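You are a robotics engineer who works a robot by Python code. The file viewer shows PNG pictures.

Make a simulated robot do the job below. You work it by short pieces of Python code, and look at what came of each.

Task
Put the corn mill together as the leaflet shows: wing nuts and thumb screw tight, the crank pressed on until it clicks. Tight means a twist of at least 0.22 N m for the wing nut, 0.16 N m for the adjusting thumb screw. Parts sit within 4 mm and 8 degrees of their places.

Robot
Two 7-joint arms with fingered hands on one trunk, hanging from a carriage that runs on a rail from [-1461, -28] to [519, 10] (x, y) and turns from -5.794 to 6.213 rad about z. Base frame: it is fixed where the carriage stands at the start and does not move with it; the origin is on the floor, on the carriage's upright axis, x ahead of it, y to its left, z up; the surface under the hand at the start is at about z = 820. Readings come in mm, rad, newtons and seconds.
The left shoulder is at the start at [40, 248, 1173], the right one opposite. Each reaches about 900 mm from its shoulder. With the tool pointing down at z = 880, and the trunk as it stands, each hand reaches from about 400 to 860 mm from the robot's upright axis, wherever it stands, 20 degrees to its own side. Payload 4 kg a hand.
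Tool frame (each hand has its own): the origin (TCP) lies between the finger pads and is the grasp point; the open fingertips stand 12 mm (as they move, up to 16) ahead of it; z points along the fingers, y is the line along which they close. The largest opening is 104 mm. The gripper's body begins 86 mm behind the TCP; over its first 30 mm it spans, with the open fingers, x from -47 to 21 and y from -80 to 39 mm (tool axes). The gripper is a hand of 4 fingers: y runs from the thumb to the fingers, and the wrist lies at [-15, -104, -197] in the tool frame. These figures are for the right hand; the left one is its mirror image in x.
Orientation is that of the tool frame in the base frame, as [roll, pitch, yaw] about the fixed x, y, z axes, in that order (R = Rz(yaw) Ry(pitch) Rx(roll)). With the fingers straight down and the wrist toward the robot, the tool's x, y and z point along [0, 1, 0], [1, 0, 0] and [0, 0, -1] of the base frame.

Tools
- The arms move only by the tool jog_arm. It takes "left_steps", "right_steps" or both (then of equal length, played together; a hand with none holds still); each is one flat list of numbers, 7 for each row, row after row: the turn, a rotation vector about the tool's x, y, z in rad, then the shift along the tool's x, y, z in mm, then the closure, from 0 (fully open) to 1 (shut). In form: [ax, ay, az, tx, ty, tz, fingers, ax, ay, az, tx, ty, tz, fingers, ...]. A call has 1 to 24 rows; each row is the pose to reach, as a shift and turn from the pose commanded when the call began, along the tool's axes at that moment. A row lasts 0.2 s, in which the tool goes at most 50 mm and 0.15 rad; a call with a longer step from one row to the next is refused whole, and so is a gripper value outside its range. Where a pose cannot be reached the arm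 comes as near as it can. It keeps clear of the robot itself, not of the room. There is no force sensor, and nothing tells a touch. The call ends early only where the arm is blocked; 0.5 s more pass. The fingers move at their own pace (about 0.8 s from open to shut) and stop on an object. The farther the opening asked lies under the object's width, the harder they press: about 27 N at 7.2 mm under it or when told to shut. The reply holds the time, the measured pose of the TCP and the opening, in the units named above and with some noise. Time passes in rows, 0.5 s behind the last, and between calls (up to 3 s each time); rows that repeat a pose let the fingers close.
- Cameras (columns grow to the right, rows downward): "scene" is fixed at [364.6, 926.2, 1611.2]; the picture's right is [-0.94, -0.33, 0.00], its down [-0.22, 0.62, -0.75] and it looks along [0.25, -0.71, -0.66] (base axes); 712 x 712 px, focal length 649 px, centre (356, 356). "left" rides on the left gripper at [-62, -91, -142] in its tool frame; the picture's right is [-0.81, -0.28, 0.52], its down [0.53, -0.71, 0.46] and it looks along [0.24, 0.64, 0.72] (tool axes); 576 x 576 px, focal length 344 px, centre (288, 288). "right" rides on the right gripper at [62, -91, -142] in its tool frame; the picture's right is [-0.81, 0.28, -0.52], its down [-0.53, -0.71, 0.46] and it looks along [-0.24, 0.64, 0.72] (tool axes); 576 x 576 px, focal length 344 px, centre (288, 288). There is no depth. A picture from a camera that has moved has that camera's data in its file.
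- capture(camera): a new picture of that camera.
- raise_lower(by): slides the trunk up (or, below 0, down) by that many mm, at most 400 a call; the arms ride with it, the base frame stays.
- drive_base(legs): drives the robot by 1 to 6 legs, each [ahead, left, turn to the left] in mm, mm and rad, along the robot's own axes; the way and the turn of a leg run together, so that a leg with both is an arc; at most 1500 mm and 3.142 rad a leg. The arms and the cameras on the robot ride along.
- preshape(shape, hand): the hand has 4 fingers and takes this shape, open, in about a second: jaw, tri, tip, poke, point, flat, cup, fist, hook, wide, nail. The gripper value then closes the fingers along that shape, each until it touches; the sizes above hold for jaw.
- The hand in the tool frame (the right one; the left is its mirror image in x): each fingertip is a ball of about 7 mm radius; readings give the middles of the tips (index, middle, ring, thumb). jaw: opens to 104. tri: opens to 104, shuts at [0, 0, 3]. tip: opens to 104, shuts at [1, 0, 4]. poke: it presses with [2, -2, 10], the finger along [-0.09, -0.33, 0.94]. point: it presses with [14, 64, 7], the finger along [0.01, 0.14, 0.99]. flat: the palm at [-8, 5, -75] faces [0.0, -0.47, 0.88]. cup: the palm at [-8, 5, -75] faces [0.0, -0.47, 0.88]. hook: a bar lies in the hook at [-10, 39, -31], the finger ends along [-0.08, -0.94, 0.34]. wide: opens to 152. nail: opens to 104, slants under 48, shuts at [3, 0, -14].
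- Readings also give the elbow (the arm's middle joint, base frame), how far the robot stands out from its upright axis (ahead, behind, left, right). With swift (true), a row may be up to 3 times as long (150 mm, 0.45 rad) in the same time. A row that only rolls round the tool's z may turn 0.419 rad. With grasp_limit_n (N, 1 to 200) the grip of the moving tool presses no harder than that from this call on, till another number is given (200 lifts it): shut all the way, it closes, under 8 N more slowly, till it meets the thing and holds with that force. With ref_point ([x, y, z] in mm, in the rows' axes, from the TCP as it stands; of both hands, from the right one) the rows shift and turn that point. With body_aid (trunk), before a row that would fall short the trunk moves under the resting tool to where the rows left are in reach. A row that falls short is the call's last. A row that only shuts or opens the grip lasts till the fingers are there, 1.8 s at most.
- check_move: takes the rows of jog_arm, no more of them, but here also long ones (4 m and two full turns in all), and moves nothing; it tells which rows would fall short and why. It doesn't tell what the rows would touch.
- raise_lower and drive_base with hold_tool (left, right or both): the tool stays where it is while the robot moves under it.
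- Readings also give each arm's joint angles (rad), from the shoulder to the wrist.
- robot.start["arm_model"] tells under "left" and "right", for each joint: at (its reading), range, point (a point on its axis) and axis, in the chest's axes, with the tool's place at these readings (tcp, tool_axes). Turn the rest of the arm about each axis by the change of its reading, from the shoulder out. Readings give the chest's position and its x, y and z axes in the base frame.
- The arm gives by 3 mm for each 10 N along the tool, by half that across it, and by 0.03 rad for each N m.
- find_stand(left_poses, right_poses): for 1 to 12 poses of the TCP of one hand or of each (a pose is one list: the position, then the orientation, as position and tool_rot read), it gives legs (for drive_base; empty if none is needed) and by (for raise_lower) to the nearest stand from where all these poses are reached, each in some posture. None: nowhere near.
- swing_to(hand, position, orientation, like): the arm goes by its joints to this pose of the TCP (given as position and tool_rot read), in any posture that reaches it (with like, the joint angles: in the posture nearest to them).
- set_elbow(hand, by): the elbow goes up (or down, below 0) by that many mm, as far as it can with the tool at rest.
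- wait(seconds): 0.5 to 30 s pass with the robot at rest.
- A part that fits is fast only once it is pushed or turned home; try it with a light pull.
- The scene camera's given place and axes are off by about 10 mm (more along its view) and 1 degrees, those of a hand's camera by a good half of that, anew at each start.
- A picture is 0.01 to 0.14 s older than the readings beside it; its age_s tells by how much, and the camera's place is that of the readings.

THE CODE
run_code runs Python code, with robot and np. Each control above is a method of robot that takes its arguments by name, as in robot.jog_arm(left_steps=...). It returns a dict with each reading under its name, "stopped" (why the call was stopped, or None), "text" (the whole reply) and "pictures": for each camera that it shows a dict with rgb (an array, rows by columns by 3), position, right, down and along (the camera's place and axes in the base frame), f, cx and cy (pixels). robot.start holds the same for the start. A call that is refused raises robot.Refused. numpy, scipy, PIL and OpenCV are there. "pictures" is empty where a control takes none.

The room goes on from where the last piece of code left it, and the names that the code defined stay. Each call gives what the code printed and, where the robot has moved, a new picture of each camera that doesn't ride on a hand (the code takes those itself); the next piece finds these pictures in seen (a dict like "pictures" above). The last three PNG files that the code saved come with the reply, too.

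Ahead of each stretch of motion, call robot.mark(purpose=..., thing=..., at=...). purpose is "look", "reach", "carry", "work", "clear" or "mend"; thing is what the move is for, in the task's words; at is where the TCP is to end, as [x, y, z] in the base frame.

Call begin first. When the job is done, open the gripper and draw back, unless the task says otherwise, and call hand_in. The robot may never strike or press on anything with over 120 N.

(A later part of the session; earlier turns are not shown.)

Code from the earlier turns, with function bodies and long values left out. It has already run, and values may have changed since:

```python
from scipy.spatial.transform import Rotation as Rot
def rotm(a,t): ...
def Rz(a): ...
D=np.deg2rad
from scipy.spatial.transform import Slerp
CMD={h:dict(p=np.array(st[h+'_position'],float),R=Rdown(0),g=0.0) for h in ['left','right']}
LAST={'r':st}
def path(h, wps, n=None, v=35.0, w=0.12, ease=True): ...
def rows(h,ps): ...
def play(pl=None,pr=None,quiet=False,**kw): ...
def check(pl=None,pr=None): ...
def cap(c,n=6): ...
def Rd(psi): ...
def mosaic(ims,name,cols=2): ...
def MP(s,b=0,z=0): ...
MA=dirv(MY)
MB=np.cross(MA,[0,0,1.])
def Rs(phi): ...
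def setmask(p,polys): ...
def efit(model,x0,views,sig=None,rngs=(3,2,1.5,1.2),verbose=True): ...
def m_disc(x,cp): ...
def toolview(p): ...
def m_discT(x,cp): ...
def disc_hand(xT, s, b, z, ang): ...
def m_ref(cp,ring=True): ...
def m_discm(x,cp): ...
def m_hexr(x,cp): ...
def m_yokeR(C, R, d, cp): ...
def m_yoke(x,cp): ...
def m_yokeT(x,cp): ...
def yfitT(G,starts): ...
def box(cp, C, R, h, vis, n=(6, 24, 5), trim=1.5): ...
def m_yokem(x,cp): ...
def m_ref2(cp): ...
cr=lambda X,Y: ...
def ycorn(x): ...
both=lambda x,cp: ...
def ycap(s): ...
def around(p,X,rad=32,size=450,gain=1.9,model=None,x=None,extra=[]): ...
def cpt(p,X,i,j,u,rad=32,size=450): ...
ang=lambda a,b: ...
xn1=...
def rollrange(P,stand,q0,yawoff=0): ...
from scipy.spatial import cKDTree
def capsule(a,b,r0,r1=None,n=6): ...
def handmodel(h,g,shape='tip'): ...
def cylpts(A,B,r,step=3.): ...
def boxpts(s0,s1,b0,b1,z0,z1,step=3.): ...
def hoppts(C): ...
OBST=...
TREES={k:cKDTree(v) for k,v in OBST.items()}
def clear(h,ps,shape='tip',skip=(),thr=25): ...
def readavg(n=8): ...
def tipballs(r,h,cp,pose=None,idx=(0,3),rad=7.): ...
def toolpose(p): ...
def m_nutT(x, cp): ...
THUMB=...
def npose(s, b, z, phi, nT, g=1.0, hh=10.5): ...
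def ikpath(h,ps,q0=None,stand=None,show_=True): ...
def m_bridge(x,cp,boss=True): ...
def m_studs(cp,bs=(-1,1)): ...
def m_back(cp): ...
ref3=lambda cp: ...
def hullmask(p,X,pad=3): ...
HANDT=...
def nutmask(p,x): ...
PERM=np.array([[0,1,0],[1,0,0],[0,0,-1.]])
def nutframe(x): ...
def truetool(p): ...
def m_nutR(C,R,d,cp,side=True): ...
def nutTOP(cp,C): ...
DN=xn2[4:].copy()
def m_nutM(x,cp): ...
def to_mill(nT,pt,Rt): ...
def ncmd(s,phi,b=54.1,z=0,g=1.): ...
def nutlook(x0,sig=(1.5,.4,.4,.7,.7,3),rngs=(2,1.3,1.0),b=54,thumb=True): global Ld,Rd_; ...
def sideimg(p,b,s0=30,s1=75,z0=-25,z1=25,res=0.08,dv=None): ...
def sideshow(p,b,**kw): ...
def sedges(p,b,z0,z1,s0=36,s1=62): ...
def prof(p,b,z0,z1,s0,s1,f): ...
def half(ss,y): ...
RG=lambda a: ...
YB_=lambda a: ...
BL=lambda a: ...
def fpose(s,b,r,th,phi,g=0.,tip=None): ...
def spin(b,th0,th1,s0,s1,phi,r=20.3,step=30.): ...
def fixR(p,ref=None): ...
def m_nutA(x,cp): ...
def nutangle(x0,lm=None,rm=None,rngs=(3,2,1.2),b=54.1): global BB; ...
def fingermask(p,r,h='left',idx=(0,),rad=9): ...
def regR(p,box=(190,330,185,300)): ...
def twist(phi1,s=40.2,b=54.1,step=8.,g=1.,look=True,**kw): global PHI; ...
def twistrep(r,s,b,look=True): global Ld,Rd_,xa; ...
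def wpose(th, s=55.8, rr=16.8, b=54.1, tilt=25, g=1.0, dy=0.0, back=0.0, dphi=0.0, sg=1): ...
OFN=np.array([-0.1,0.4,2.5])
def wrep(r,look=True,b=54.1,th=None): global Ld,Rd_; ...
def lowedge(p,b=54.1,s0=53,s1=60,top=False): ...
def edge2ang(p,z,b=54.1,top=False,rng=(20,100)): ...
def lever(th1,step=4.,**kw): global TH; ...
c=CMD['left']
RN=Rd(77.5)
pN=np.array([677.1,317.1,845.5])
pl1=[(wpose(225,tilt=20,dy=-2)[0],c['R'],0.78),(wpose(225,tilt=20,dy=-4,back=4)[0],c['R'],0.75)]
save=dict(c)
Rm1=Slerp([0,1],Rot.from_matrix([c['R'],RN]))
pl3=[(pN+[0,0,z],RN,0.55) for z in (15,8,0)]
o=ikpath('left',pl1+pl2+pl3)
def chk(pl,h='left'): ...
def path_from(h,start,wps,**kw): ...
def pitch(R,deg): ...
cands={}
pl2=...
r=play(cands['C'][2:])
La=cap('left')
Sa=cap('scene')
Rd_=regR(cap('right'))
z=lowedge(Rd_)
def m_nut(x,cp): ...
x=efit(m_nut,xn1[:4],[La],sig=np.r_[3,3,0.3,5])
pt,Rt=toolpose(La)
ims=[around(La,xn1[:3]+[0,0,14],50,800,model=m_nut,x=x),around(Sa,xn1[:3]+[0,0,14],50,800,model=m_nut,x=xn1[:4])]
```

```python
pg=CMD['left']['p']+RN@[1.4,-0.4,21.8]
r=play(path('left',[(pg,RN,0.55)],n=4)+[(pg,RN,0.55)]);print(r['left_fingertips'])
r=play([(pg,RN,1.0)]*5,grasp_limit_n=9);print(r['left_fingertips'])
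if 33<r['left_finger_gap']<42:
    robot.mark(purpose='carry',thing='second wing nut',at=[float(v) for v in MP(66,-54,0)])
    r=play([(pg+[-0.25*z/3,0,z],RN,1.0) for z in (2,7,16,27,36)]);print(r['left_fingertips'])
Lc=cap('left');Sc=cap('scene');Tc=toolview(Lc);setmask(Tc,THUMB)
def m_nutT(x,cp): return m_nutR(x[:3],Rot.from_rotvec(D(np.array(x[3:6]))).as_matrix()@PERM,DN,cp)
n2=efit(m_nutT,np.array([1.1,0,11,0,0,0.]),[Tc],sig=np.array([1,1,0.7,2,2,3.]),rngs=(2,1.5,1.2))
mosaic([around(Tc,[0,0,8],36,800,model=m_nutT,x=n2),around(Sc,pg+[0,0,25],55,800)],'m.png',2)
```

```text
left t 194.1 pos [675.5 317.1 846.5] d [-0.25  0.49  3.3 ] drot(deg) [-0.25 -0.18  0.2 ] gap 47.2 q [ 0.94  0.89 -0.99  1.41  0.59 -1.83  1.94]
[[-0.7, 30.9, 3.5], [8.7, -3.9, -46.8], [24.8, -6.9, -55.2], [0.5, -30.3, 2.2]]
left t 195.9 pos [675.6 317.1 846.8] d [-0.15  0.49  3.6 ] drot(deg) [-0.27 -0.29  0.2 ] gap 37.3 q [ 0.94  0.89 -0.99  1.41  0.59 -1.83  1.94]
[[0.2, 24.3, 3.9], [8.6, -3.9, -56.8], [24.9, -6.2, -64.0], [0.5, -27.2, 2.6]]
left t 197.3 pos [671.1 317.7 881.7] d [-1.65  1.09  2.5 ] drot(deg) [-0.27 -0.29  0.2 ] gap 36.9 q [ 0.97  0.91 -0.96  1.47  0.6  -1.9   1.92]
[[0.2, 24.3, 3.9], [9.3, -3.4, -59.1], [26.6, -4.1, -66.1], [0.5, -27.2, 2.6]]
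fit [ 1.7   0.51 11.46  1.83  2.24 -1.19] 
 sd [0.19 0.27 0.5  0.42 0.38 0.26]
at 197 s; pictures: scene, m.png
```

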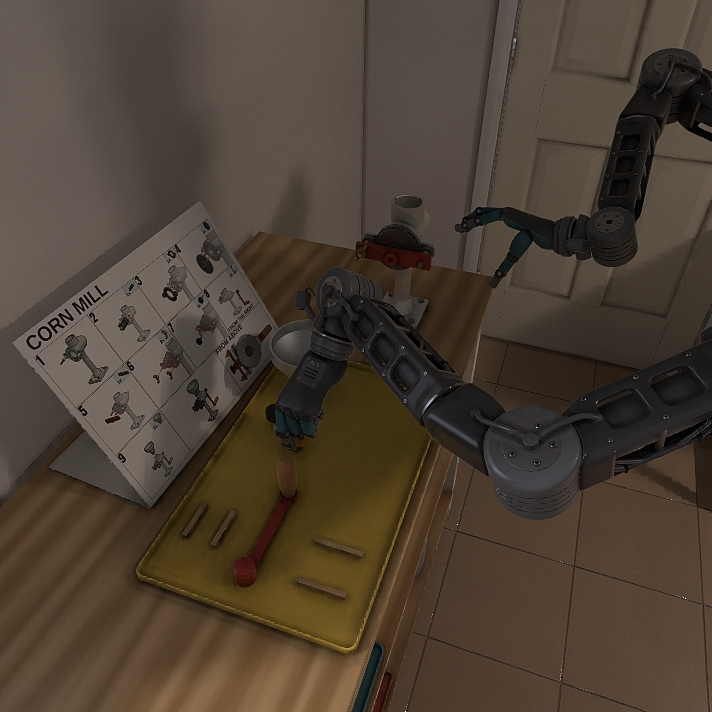

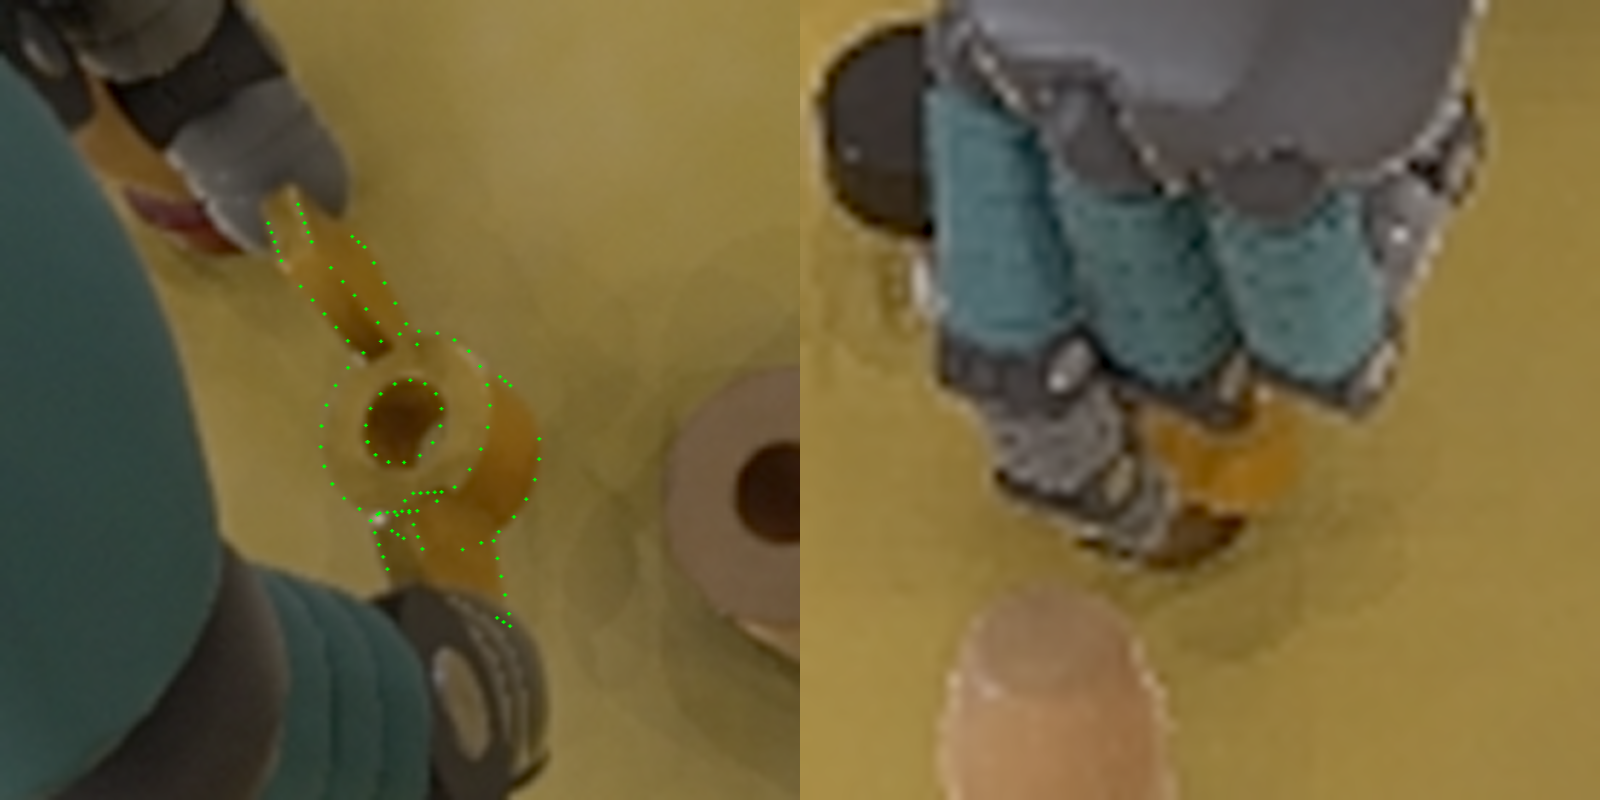

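```python
nT=np.array([1.4,0.2,11.2,1.0,1.0,0.]);OFN=np.array([-0.4,0.8,3.2]);BN=-54.1
e=ncmd(59.5,120,BN)
pl=path('left',[((645,285,925),pitch(Rs(80),72),1),((610,170,985),pitch(Rs(98),35),1),(e[0]+30*MA,e[1],1),e],v=30,w=0.12)
clear('left',[(p,R,0.65) for p,R,g in pl],thr=30);o=ikpath('left',pl)
if chk(pl):
    r=play(pl);print(r['left_fingertips'])
    x=nutlook([59.5,BN,0,0,0,120],sig=(2,2,2,3,3,3),rngs=(3,2,1.3,1.0),b=BN)
```

```text
{('crank', 'fingers'): (22.6, 0), ('mill', 'thumb'): (22.9, 17), ('mill', 'fingers'): (26.0, 17)} of 18
max err 0.0 min margin 0.15 last q [ 1.11  0.99 -1.13  1.54  2.27 -1.27  2.47] elbow [ 343.  433. 1096.]
    every row is in reach
left t 201.5 pos [ 588.7   24.4 1003.5] d [-0.56  1.25  1.38] drot(deg) [ 0.   -0.54 -0.15] gap 36.9 q [ 0.74  0.77 -0.53  1.55  1.92 -1.52  2.62]
[[0.0, 25.2, 3.3], [9.3, -3.4, -59.1], [26.6, -4.1, -66.1], [-0.6, -26.4, 3.5]]
  dv left [ 3.16 -1.39 -0.96] [ 0.66  0.15 -0.4 ]
  dv right [0.21 0.38 0.68] [-1.13  0.33 -1.11]
fit [ 61.12 -53.97  -2.18   1.67   0.32 119.02] 
 sd [0.09 0.14 0.09 0.29 0.39 0.33]
in tool [ 0.28 -0.64  9.81 -0.01 -0.1   0.44] tool-CMD [-1.68  1.    1.16]
at 202 s; pictures: scene, m.png
```

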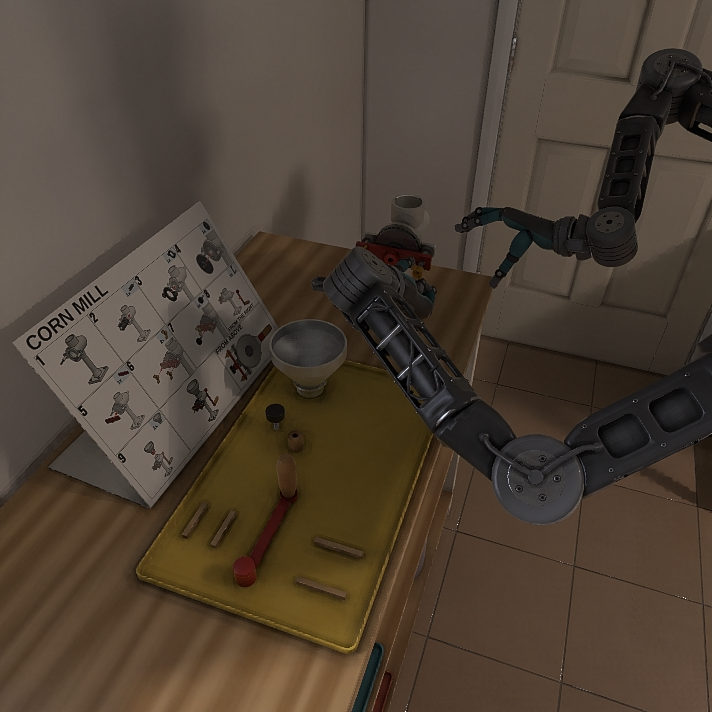

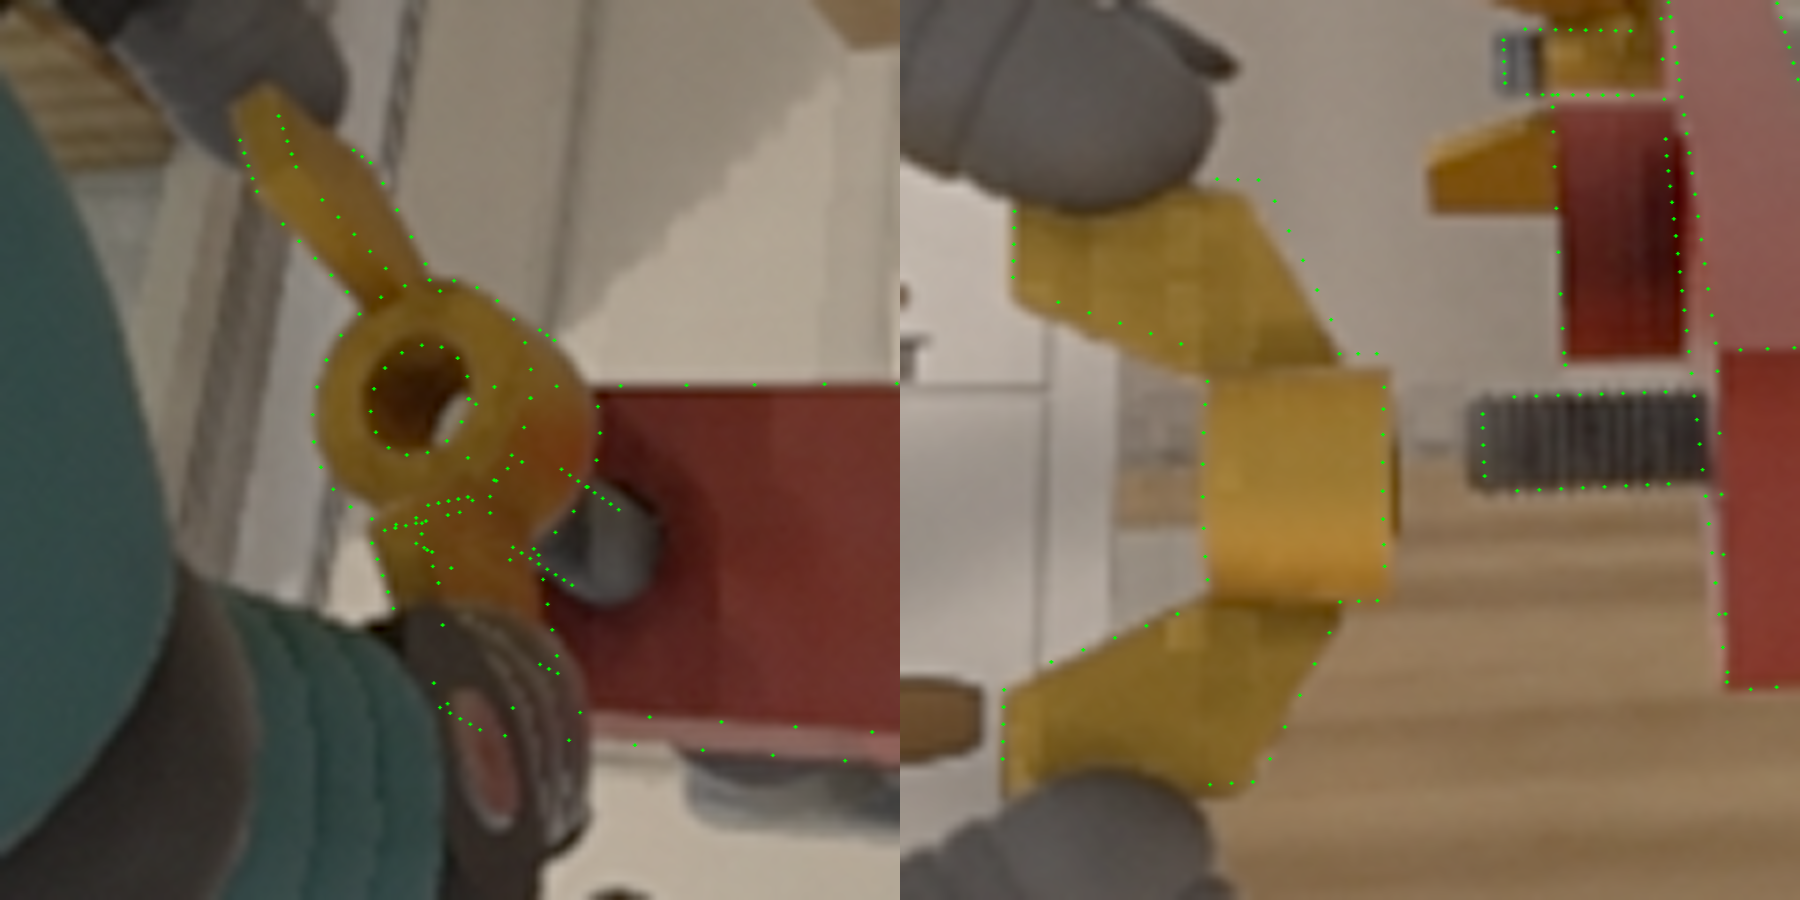

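```python
OFN=np.array([-0.4,1.8,1.4]);nT[3:5]=[0.3,0.3]
r=play(path('left',[ncmd(56.8,120,BN)],n=3))
x=nutlook([57,BN,0,0,0,120],sig=(2,1,1,2,2,3),rngs=(3,2,1.3,1.0),b=BN)
```

```text
left t 202.5 pos [ 590.1   17.9 1005.1] d [ 0.74 -1.54  1.36] drot(deg) [-0.1  -0.26  0.25] gap 36.9 q [ 0.74  0.76 -0.53  1.54  1.92 -1.51  2.61]
  dv left [ 4.69 -1.42 -0.89] [ 0.36 -0.08 -0.02]
  dv right [0.19 0.12 1.27] [-1.18  0.27 -0.82]
fit [ 57.33 -53.1   -1.23   0.53   0.95 119.64] 
 sd [0.09 0.15 0.09 0.29 0.38 0.32]
in tool [ 0.35  0.26 10.05  0.36 -0.67 -0.  ] tool-CMD [-0.46  1.17  0.86]
at 202 s; pictures: scene, m.png
```

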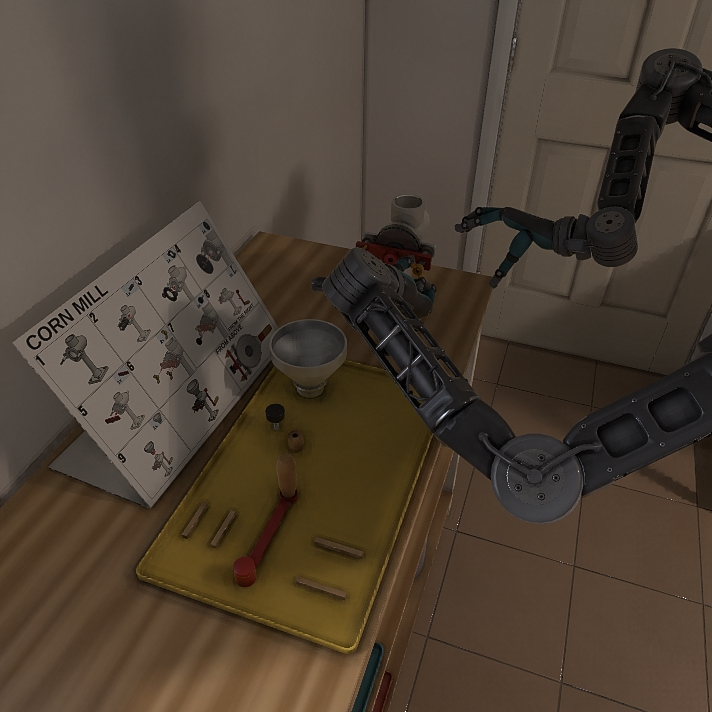

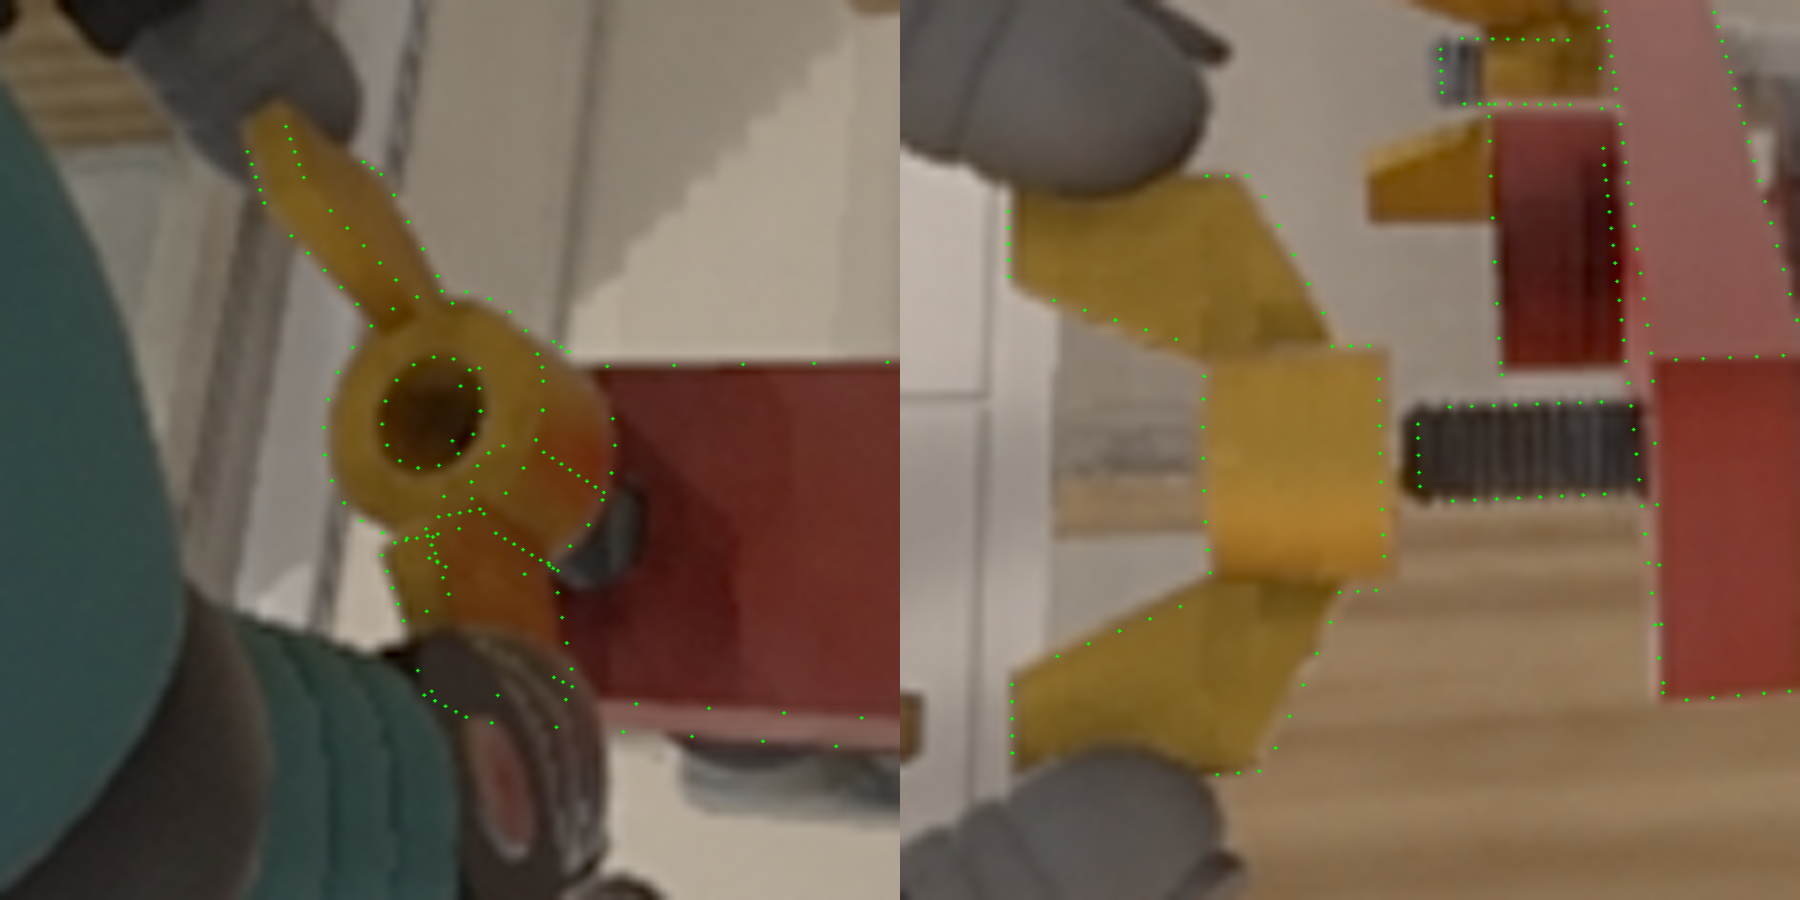

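```python
OFN=np.array([0.1,1.8,0.7])
robot.mark(purpose='work',thing='second wing nut',at=[float(v) for v in MP(62,-54,0)])
r=play([ncmd(s,120,BN) for s in (56.3,55,53,51)])
x=nutlook([51.5,BN,0,0,0,120],sig=(3,1,1,2,2,3),rngs=(3,2,1.3,1.0),b=BN)
```

```text
left t 203.7 pos [ 587.6   12.6 1006.1] d [-1.37 -1.04  1.66] drot(deg) [-0.14 -0.27  0.28] gap 36.9 q [ 0.75  0.75 -0.53  1.54  1.91 -1.51  2.62]
  dv left [ 4.97 -1.23 -0.86] [-0.01  0.13  0.42]
  dv right [ 0.17 -1.67  0.56] [-0.67  0.24 -0.99]
fit [ 51.37 -53.4   -0.64   0.66   1.13 119.45] 
 sd [0.08 0.14 0.09 0.26 0.35 0.31]
in tool [ 0.33  0.11  9.91  0.3  -0.87  0.23] tool-CMD [-0.38  0.87  0.64]
at 204 s; pictures: scene, m.png
```

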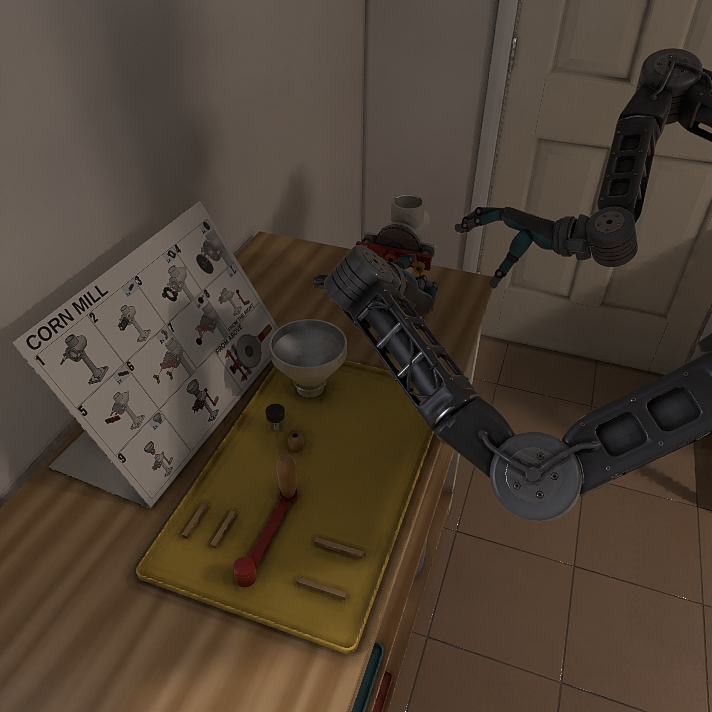

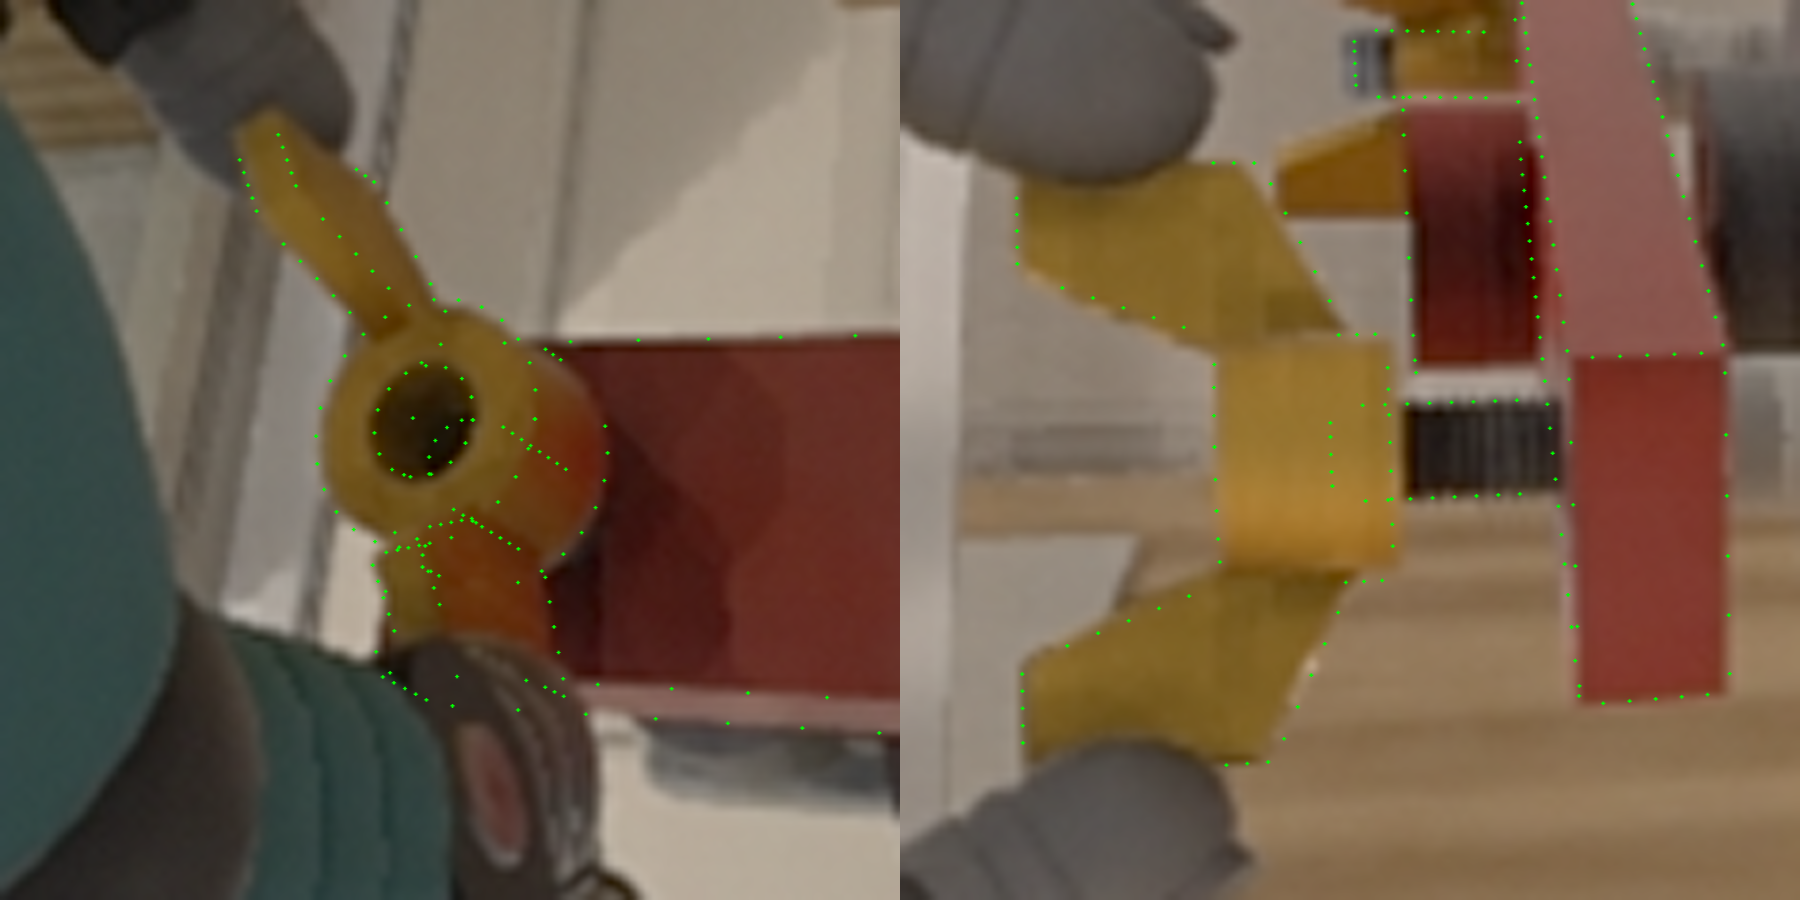

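```python
nT=np.array([0.8,0,10.3,0,0,0.]);OFN=np.array([-0.3,0.9,0.9])
pl=[ncmd(s,120,BN) for s in (48,45,42.5,41.3)]
for f in np.r_[117,np.linspace(110,-10,16),-15]:
    OFN=np.array([np.interp(f,[-15,120],[0,-0.3]),0.8,np.interp(f,[-15,120],[1.8,0.9])]);pl.append(ncmd(np.interp(f,[-15,100,120],[41.3,41.6,41.2]),f,BN))
if chk(pl):
    r=play(pl);print(r['left_fingertips'])
    Rd_=regR(cap('right'));Ld=cap('left');R1n=Rd_
    print(sedges(Rd_,-61,3,7))
    mosaic([sideshow(Rd_,-60),around(toolview(Ld),[1.5,-1,9],25,625)],'m.png',2)
```

```text
every row is in reach
left t 208.4 pos [ 588.8    5.7 1005.4] d [1.04 1.7  0.85] drot(deg) [0.   0.   0.21] gap 37.3 q [ 0.36  0.99 -0.71  1.91  0.94  0.21  1.4 ]
[[1.1, 27.0, 4.6], [9.3, -3.4, -59.1], [26.6, -4.1, -66.1], [0.7, -24.9, 3.7]]
(55.7, 44.55)
at 208 s; pictures: scene, m.png
```

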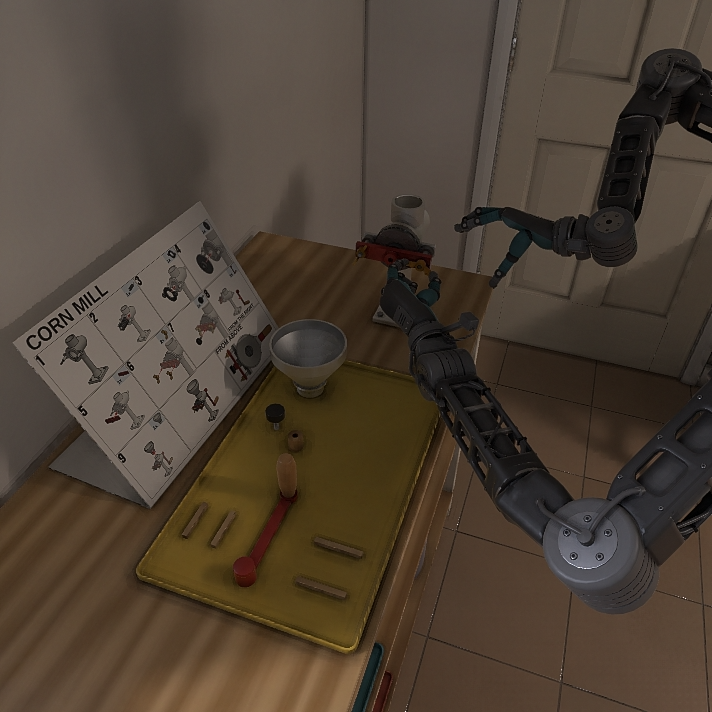

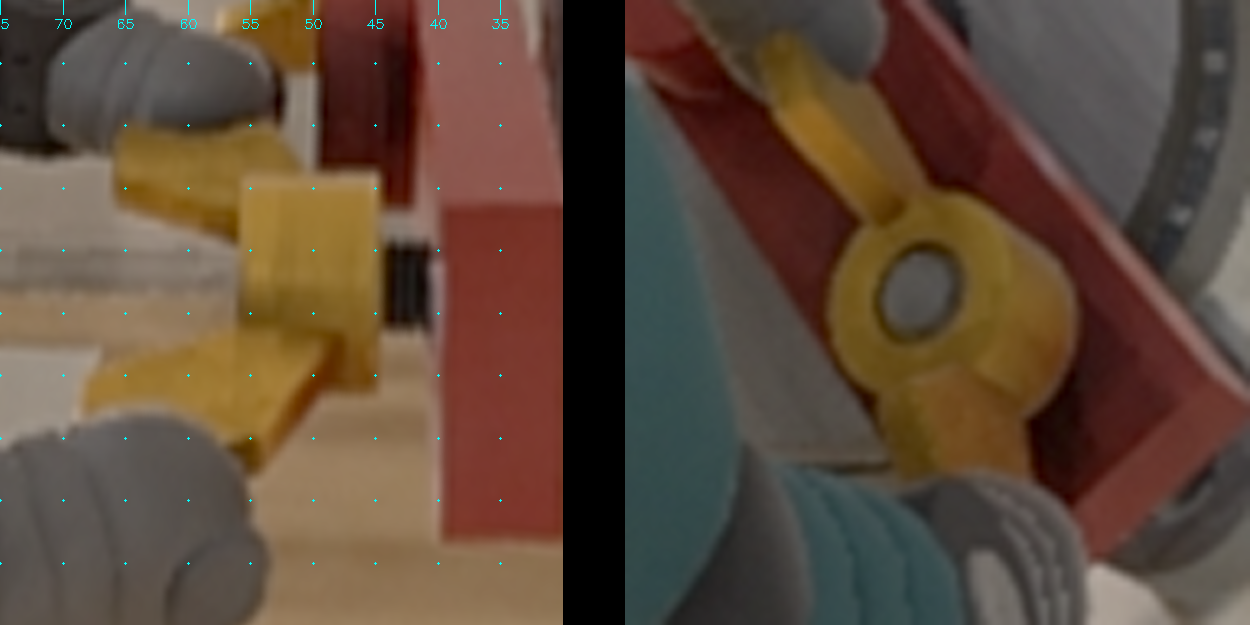

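```python
OFN=np.array([-0.4,0.2,2.0]);c=CMD['left'];PH=55
e=fpose(76,BN,17.5,66,PH)
pl1=[(c['p']+MA*2,c['R'],0.45),(c['p']+MA*5,c['R'],0.42)]
pl2=path_from('left',pl1[-1],[(c['p']+MA*19,Rs(-8),0.35),e],v=25,w=0.135)
pl3=[fpose(67,BN,17.3,62,PH),fpose(60,BN,17,48,PH)]+spin(BN,48,-660,59,56.8,PH,r=16.7,step=32.3)
clear('left',pl1+pl2,thr=25);clear('left',pl3,thr=30);o=ikpath('left',pl1+pl2+pl3)
if chk(pl1+pl2+pl3[:4]):
    r=play(pl1+pl2,quiet=True);print(r['left_fingertips'],r['left_finger_gap'])
    r=play(pl3);print(len(pl3),r['left_fingertips'])
    cap('right',2);Rd_=regR(cap('right',4));Ld=cap('left',4);R2n=Rd_
    print(sedges(Rd_,-61,3,7),'expected base',44.55-1.25*(660+22-15)/360)
    x=np.array([42.3,BN,0,0,0,-682.])
    mosaic([sideshow(Rd_,-60),around(Ld,MP(55,BN,0),35,625,model=m_nutM,x=x)],'m.png',2)
```

```text
{('mill', 'fingers'): (6.4, 0), ('mill', 'thumb'): (22.4, 0)} of 13
{('mill', 'fingers'): (2.9, 6)} of 24
max err 0.0 min margin 0.33 last q [ 0.34  0.73 -0.22  2.08  1.23 -1.1   2.11] elbow [259. 408. 950.]
    every row is in reach
[[-0.1, 52.4, 4.2], [9.7, -4.5, -48.2], [25.0, -7.4, -56.6], [0.9, -58.6, 2.0]] 95.0
left t 216.8 pos [ 561.1   -1.  1039. ] d [-3.42 -0.68  1.68] drot(deg) [-0.04  0.11  0.11] gap 103.4 q [ 0.47  0.97 -0.45  2.09  1.34 -0.87  2.21]
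24 [[0.9, 58.0, 1.7], [9.7, -4.5, -48.2], [25.0, -7.4, -56.6], [0.9, -58.6, 2.0]]
(40.1, 43.15) expected base 42.234027777777776
at 217 s; pictures: scene, m.png
```

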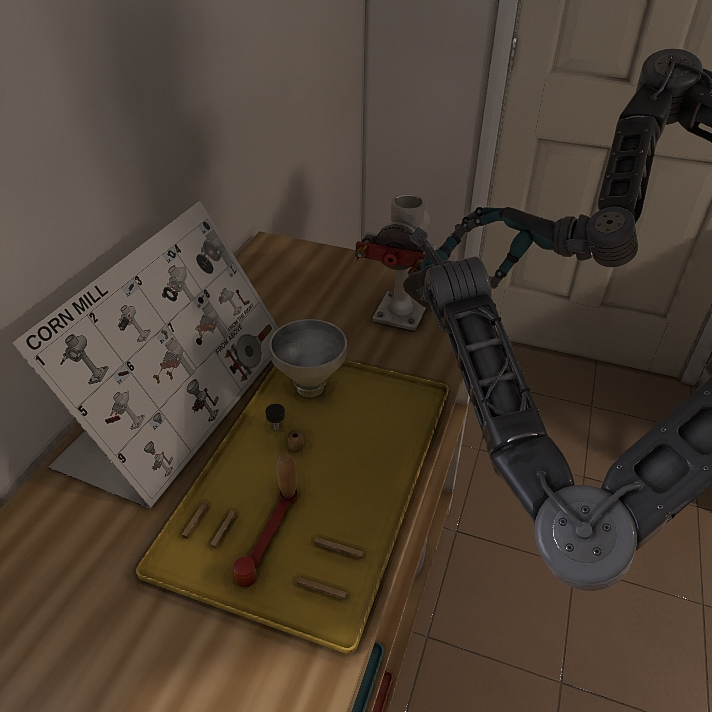

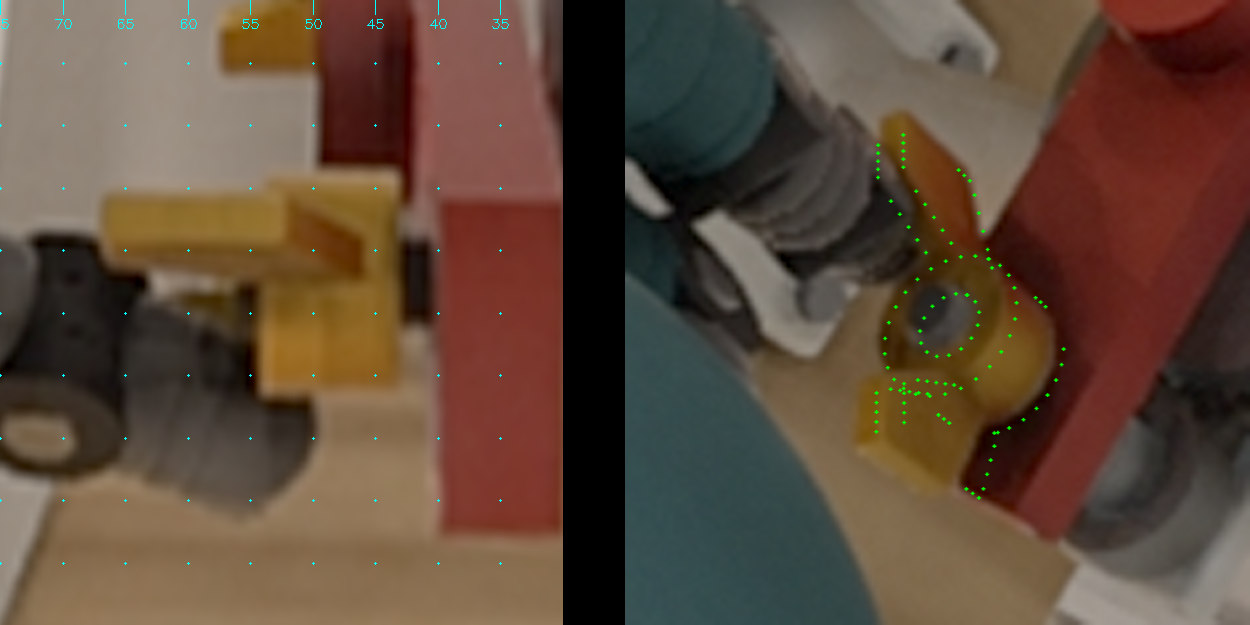

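```python
OFN=np.array([-1.0,0.2,2.0])
pl=spin(BN,-660,-1380,57.0,54.6,PH,r=16.3,step=30)
r=play(pl);print(len(pl),r['left_fingertips'])
cap('right',2);Rd_=regR(cap('right',4));Ld=cap('left',4);R3n=Rd_
print(sedges(Rd_,-61,3,7),sedges(Rd_,-61,-5,-2),'expected base',43.15-2.5)
x=np.array([40.6,BN,0,0,0,30.])
mosaic([sideshow(Rd_,-60),around(Ld,MP(55,BN,0),35,625,model=m_nutM,x=x)],'m.png',2)
```

```text
left t 222.7 pos [ 561.4   -2.5 1038.3] d [-3.56  0.03  0.64] drot(deg) [-0.09  0.28 -0.03] gap 102.2 q [ 0.48  0.97 -0.46  2.09  1.34 -0.87  2.21]
24 [[2.9, 57.7, 2.2], [9.7, -4.5, -48.2], [25.0, -7.4, -56.6], [0.9, -58.6, 2.0]]
(40.65, 43.5) (51.75, 40.55) expected base 40.65
at 224 s; pictures: scene, m.png
```

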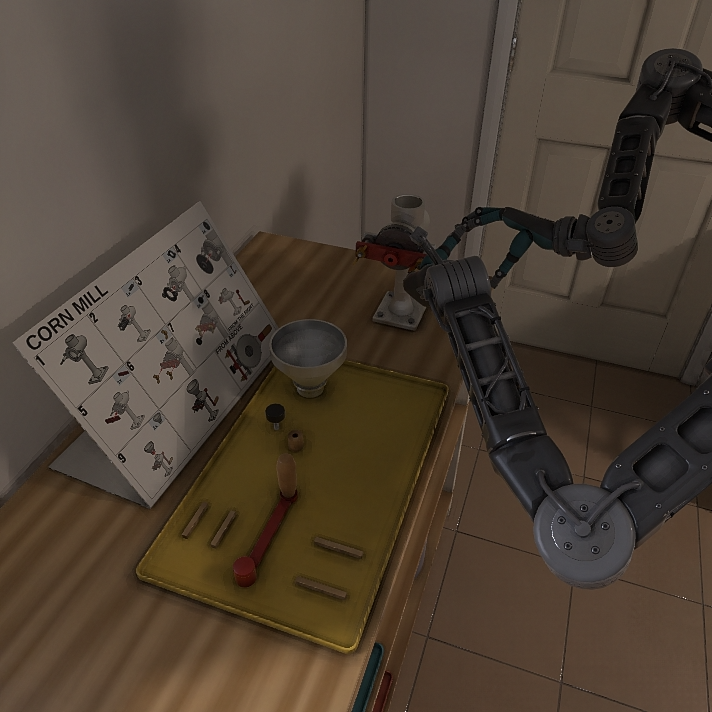

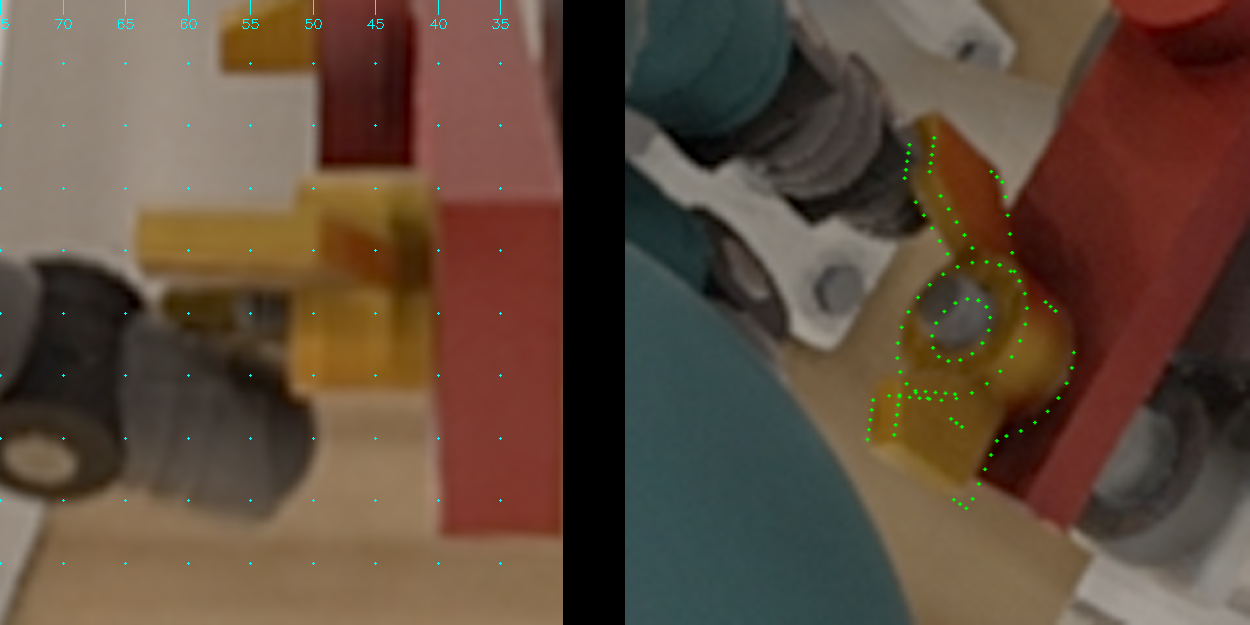

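```python
pl=spin(BN,-1380,-1515,54.6,54.2,PH,r=16.3,step=23)
r=play(pl);print(len(pl),r['left_fingertips'])
cap('right',4);Rd_=regR(cap('right',4));Ld=cap('left',4);R4n=Rd_
print(sedges(Rd_,-61,3,7),sedges(Rd_,-61,-5,-2))
z=lowedge(Rd_,BN);print(z,edge2ang(Rd_,z,BN,rng=(20,112)))
x=np.array([40.1,BN,0,0,0,80.])
mosaic([sideshow(Rd_,-60),around(Ld,MP(55,BN,0),35,625,model=m_nutM,x=x)],'m.png',2)
```

```text
left t 225.2 pos [ 562.4   -2.  1069.2] d [1.36 1.   1.67] drot(deg) [-0.03 -0.52  0.34] gap 96.5 q [ 0.53  0.97 -0.44  2.11  1.35 -0.92  2.25]
6 [[-2.4, 54.1, 4.4], [9.7, -4.5, -48.2], [25.0, -7.4, -56.6], [0.9, -58.6, 2.0]]
(51.25, 43.95) (51.3, 40.45)
-20.799999999999937 84.0
at 228 s; pictures: scene, m.png
```

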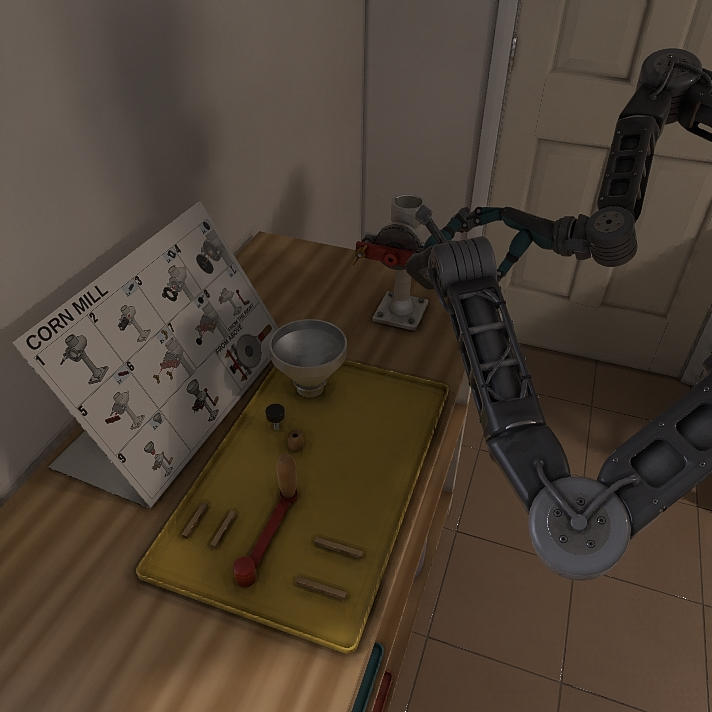

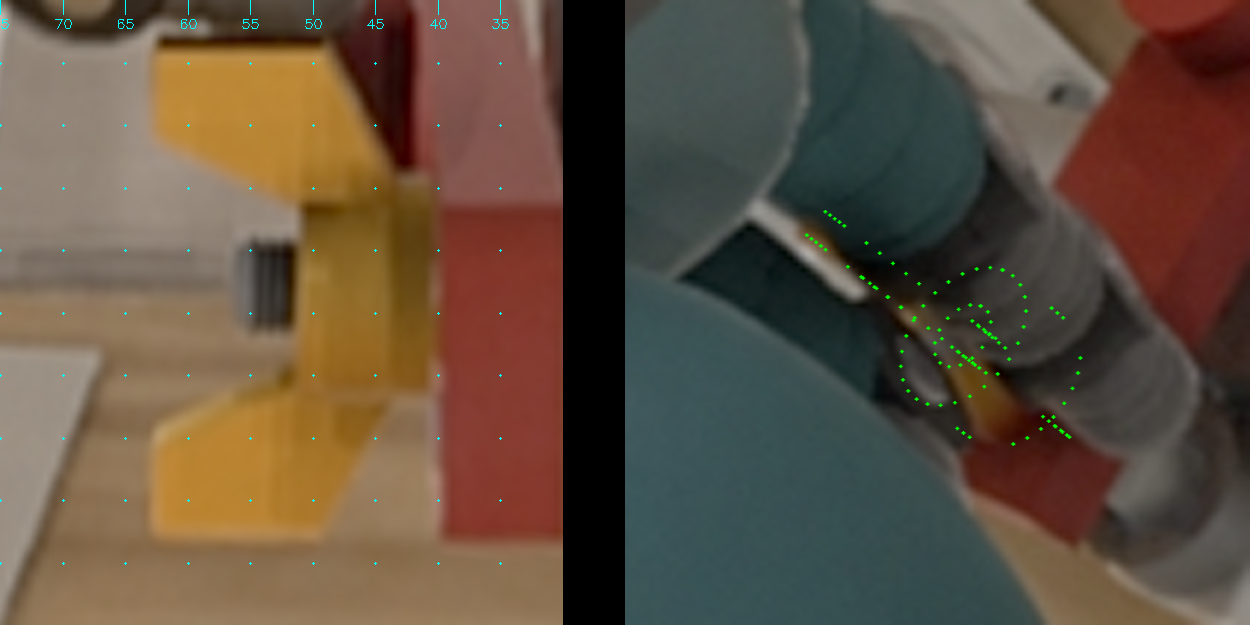

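```python
OFN=np.array([-0.4,-0.3,2.4]);TH=265.;WP=dict(tilt=20,b=BN)
e=wpose(TH,g=0.8,**WP);c=CMD['left']
pl=path('left',[(c['p']+MA*17+[3,0,0],c['R'],0.1),(e[0]-e[1][:,2]*20,e[1],0.78),e],v=14,w=0.135)
ex=[wpose(t,**WP) for t in np.arange(260,205,-8.)]
clear('left',pl+ex)
if chk(pl+ex):
    r=play(pl);print(r['left_fingertips'])
    r=play([wpose(TH,**WP)]*4,grasp_limit_n=27,quiet=True)
    wrep(r,b=BN);z=lowedge(Rd_,BN);print(z,edge2ang(Rd_,z,BN,rng=(20,112)))
```

```text
{('mill', 'fingers'): (5.8, 0), ('mill', 'thumb'): (7.2, 13)} of 20
    every row is in reach
left t 233.0 pos [ 586.4    2.1 1024.2] d [-0.39  0.56  2.22] drot(deg) [ 0.08 -0.29  0.2 ] gap 22.9 q [ 0.37  0.98 -0.49  2.1   0.81 -0.46  1.54]
[[-0.9, 16.8, 3.5], [8.8, -4.1, -46.9], [25.0, -7.0, -54.7], [0.1, -17.8, 3.1]]
t 235.1 d(tool) [ 0.53  0.5  -0.5 ] drot [ 0.08 -0.29  0.31] gap 1.4 index [-0.3, 7.3, 3.3] thumb [0.8, -5.1, 1.7] None
  cam-tool [ 0.26  0.05 -0.3 ]
-20.599999999999937 82.75
at 235 s; pictures: scene, m.png
```

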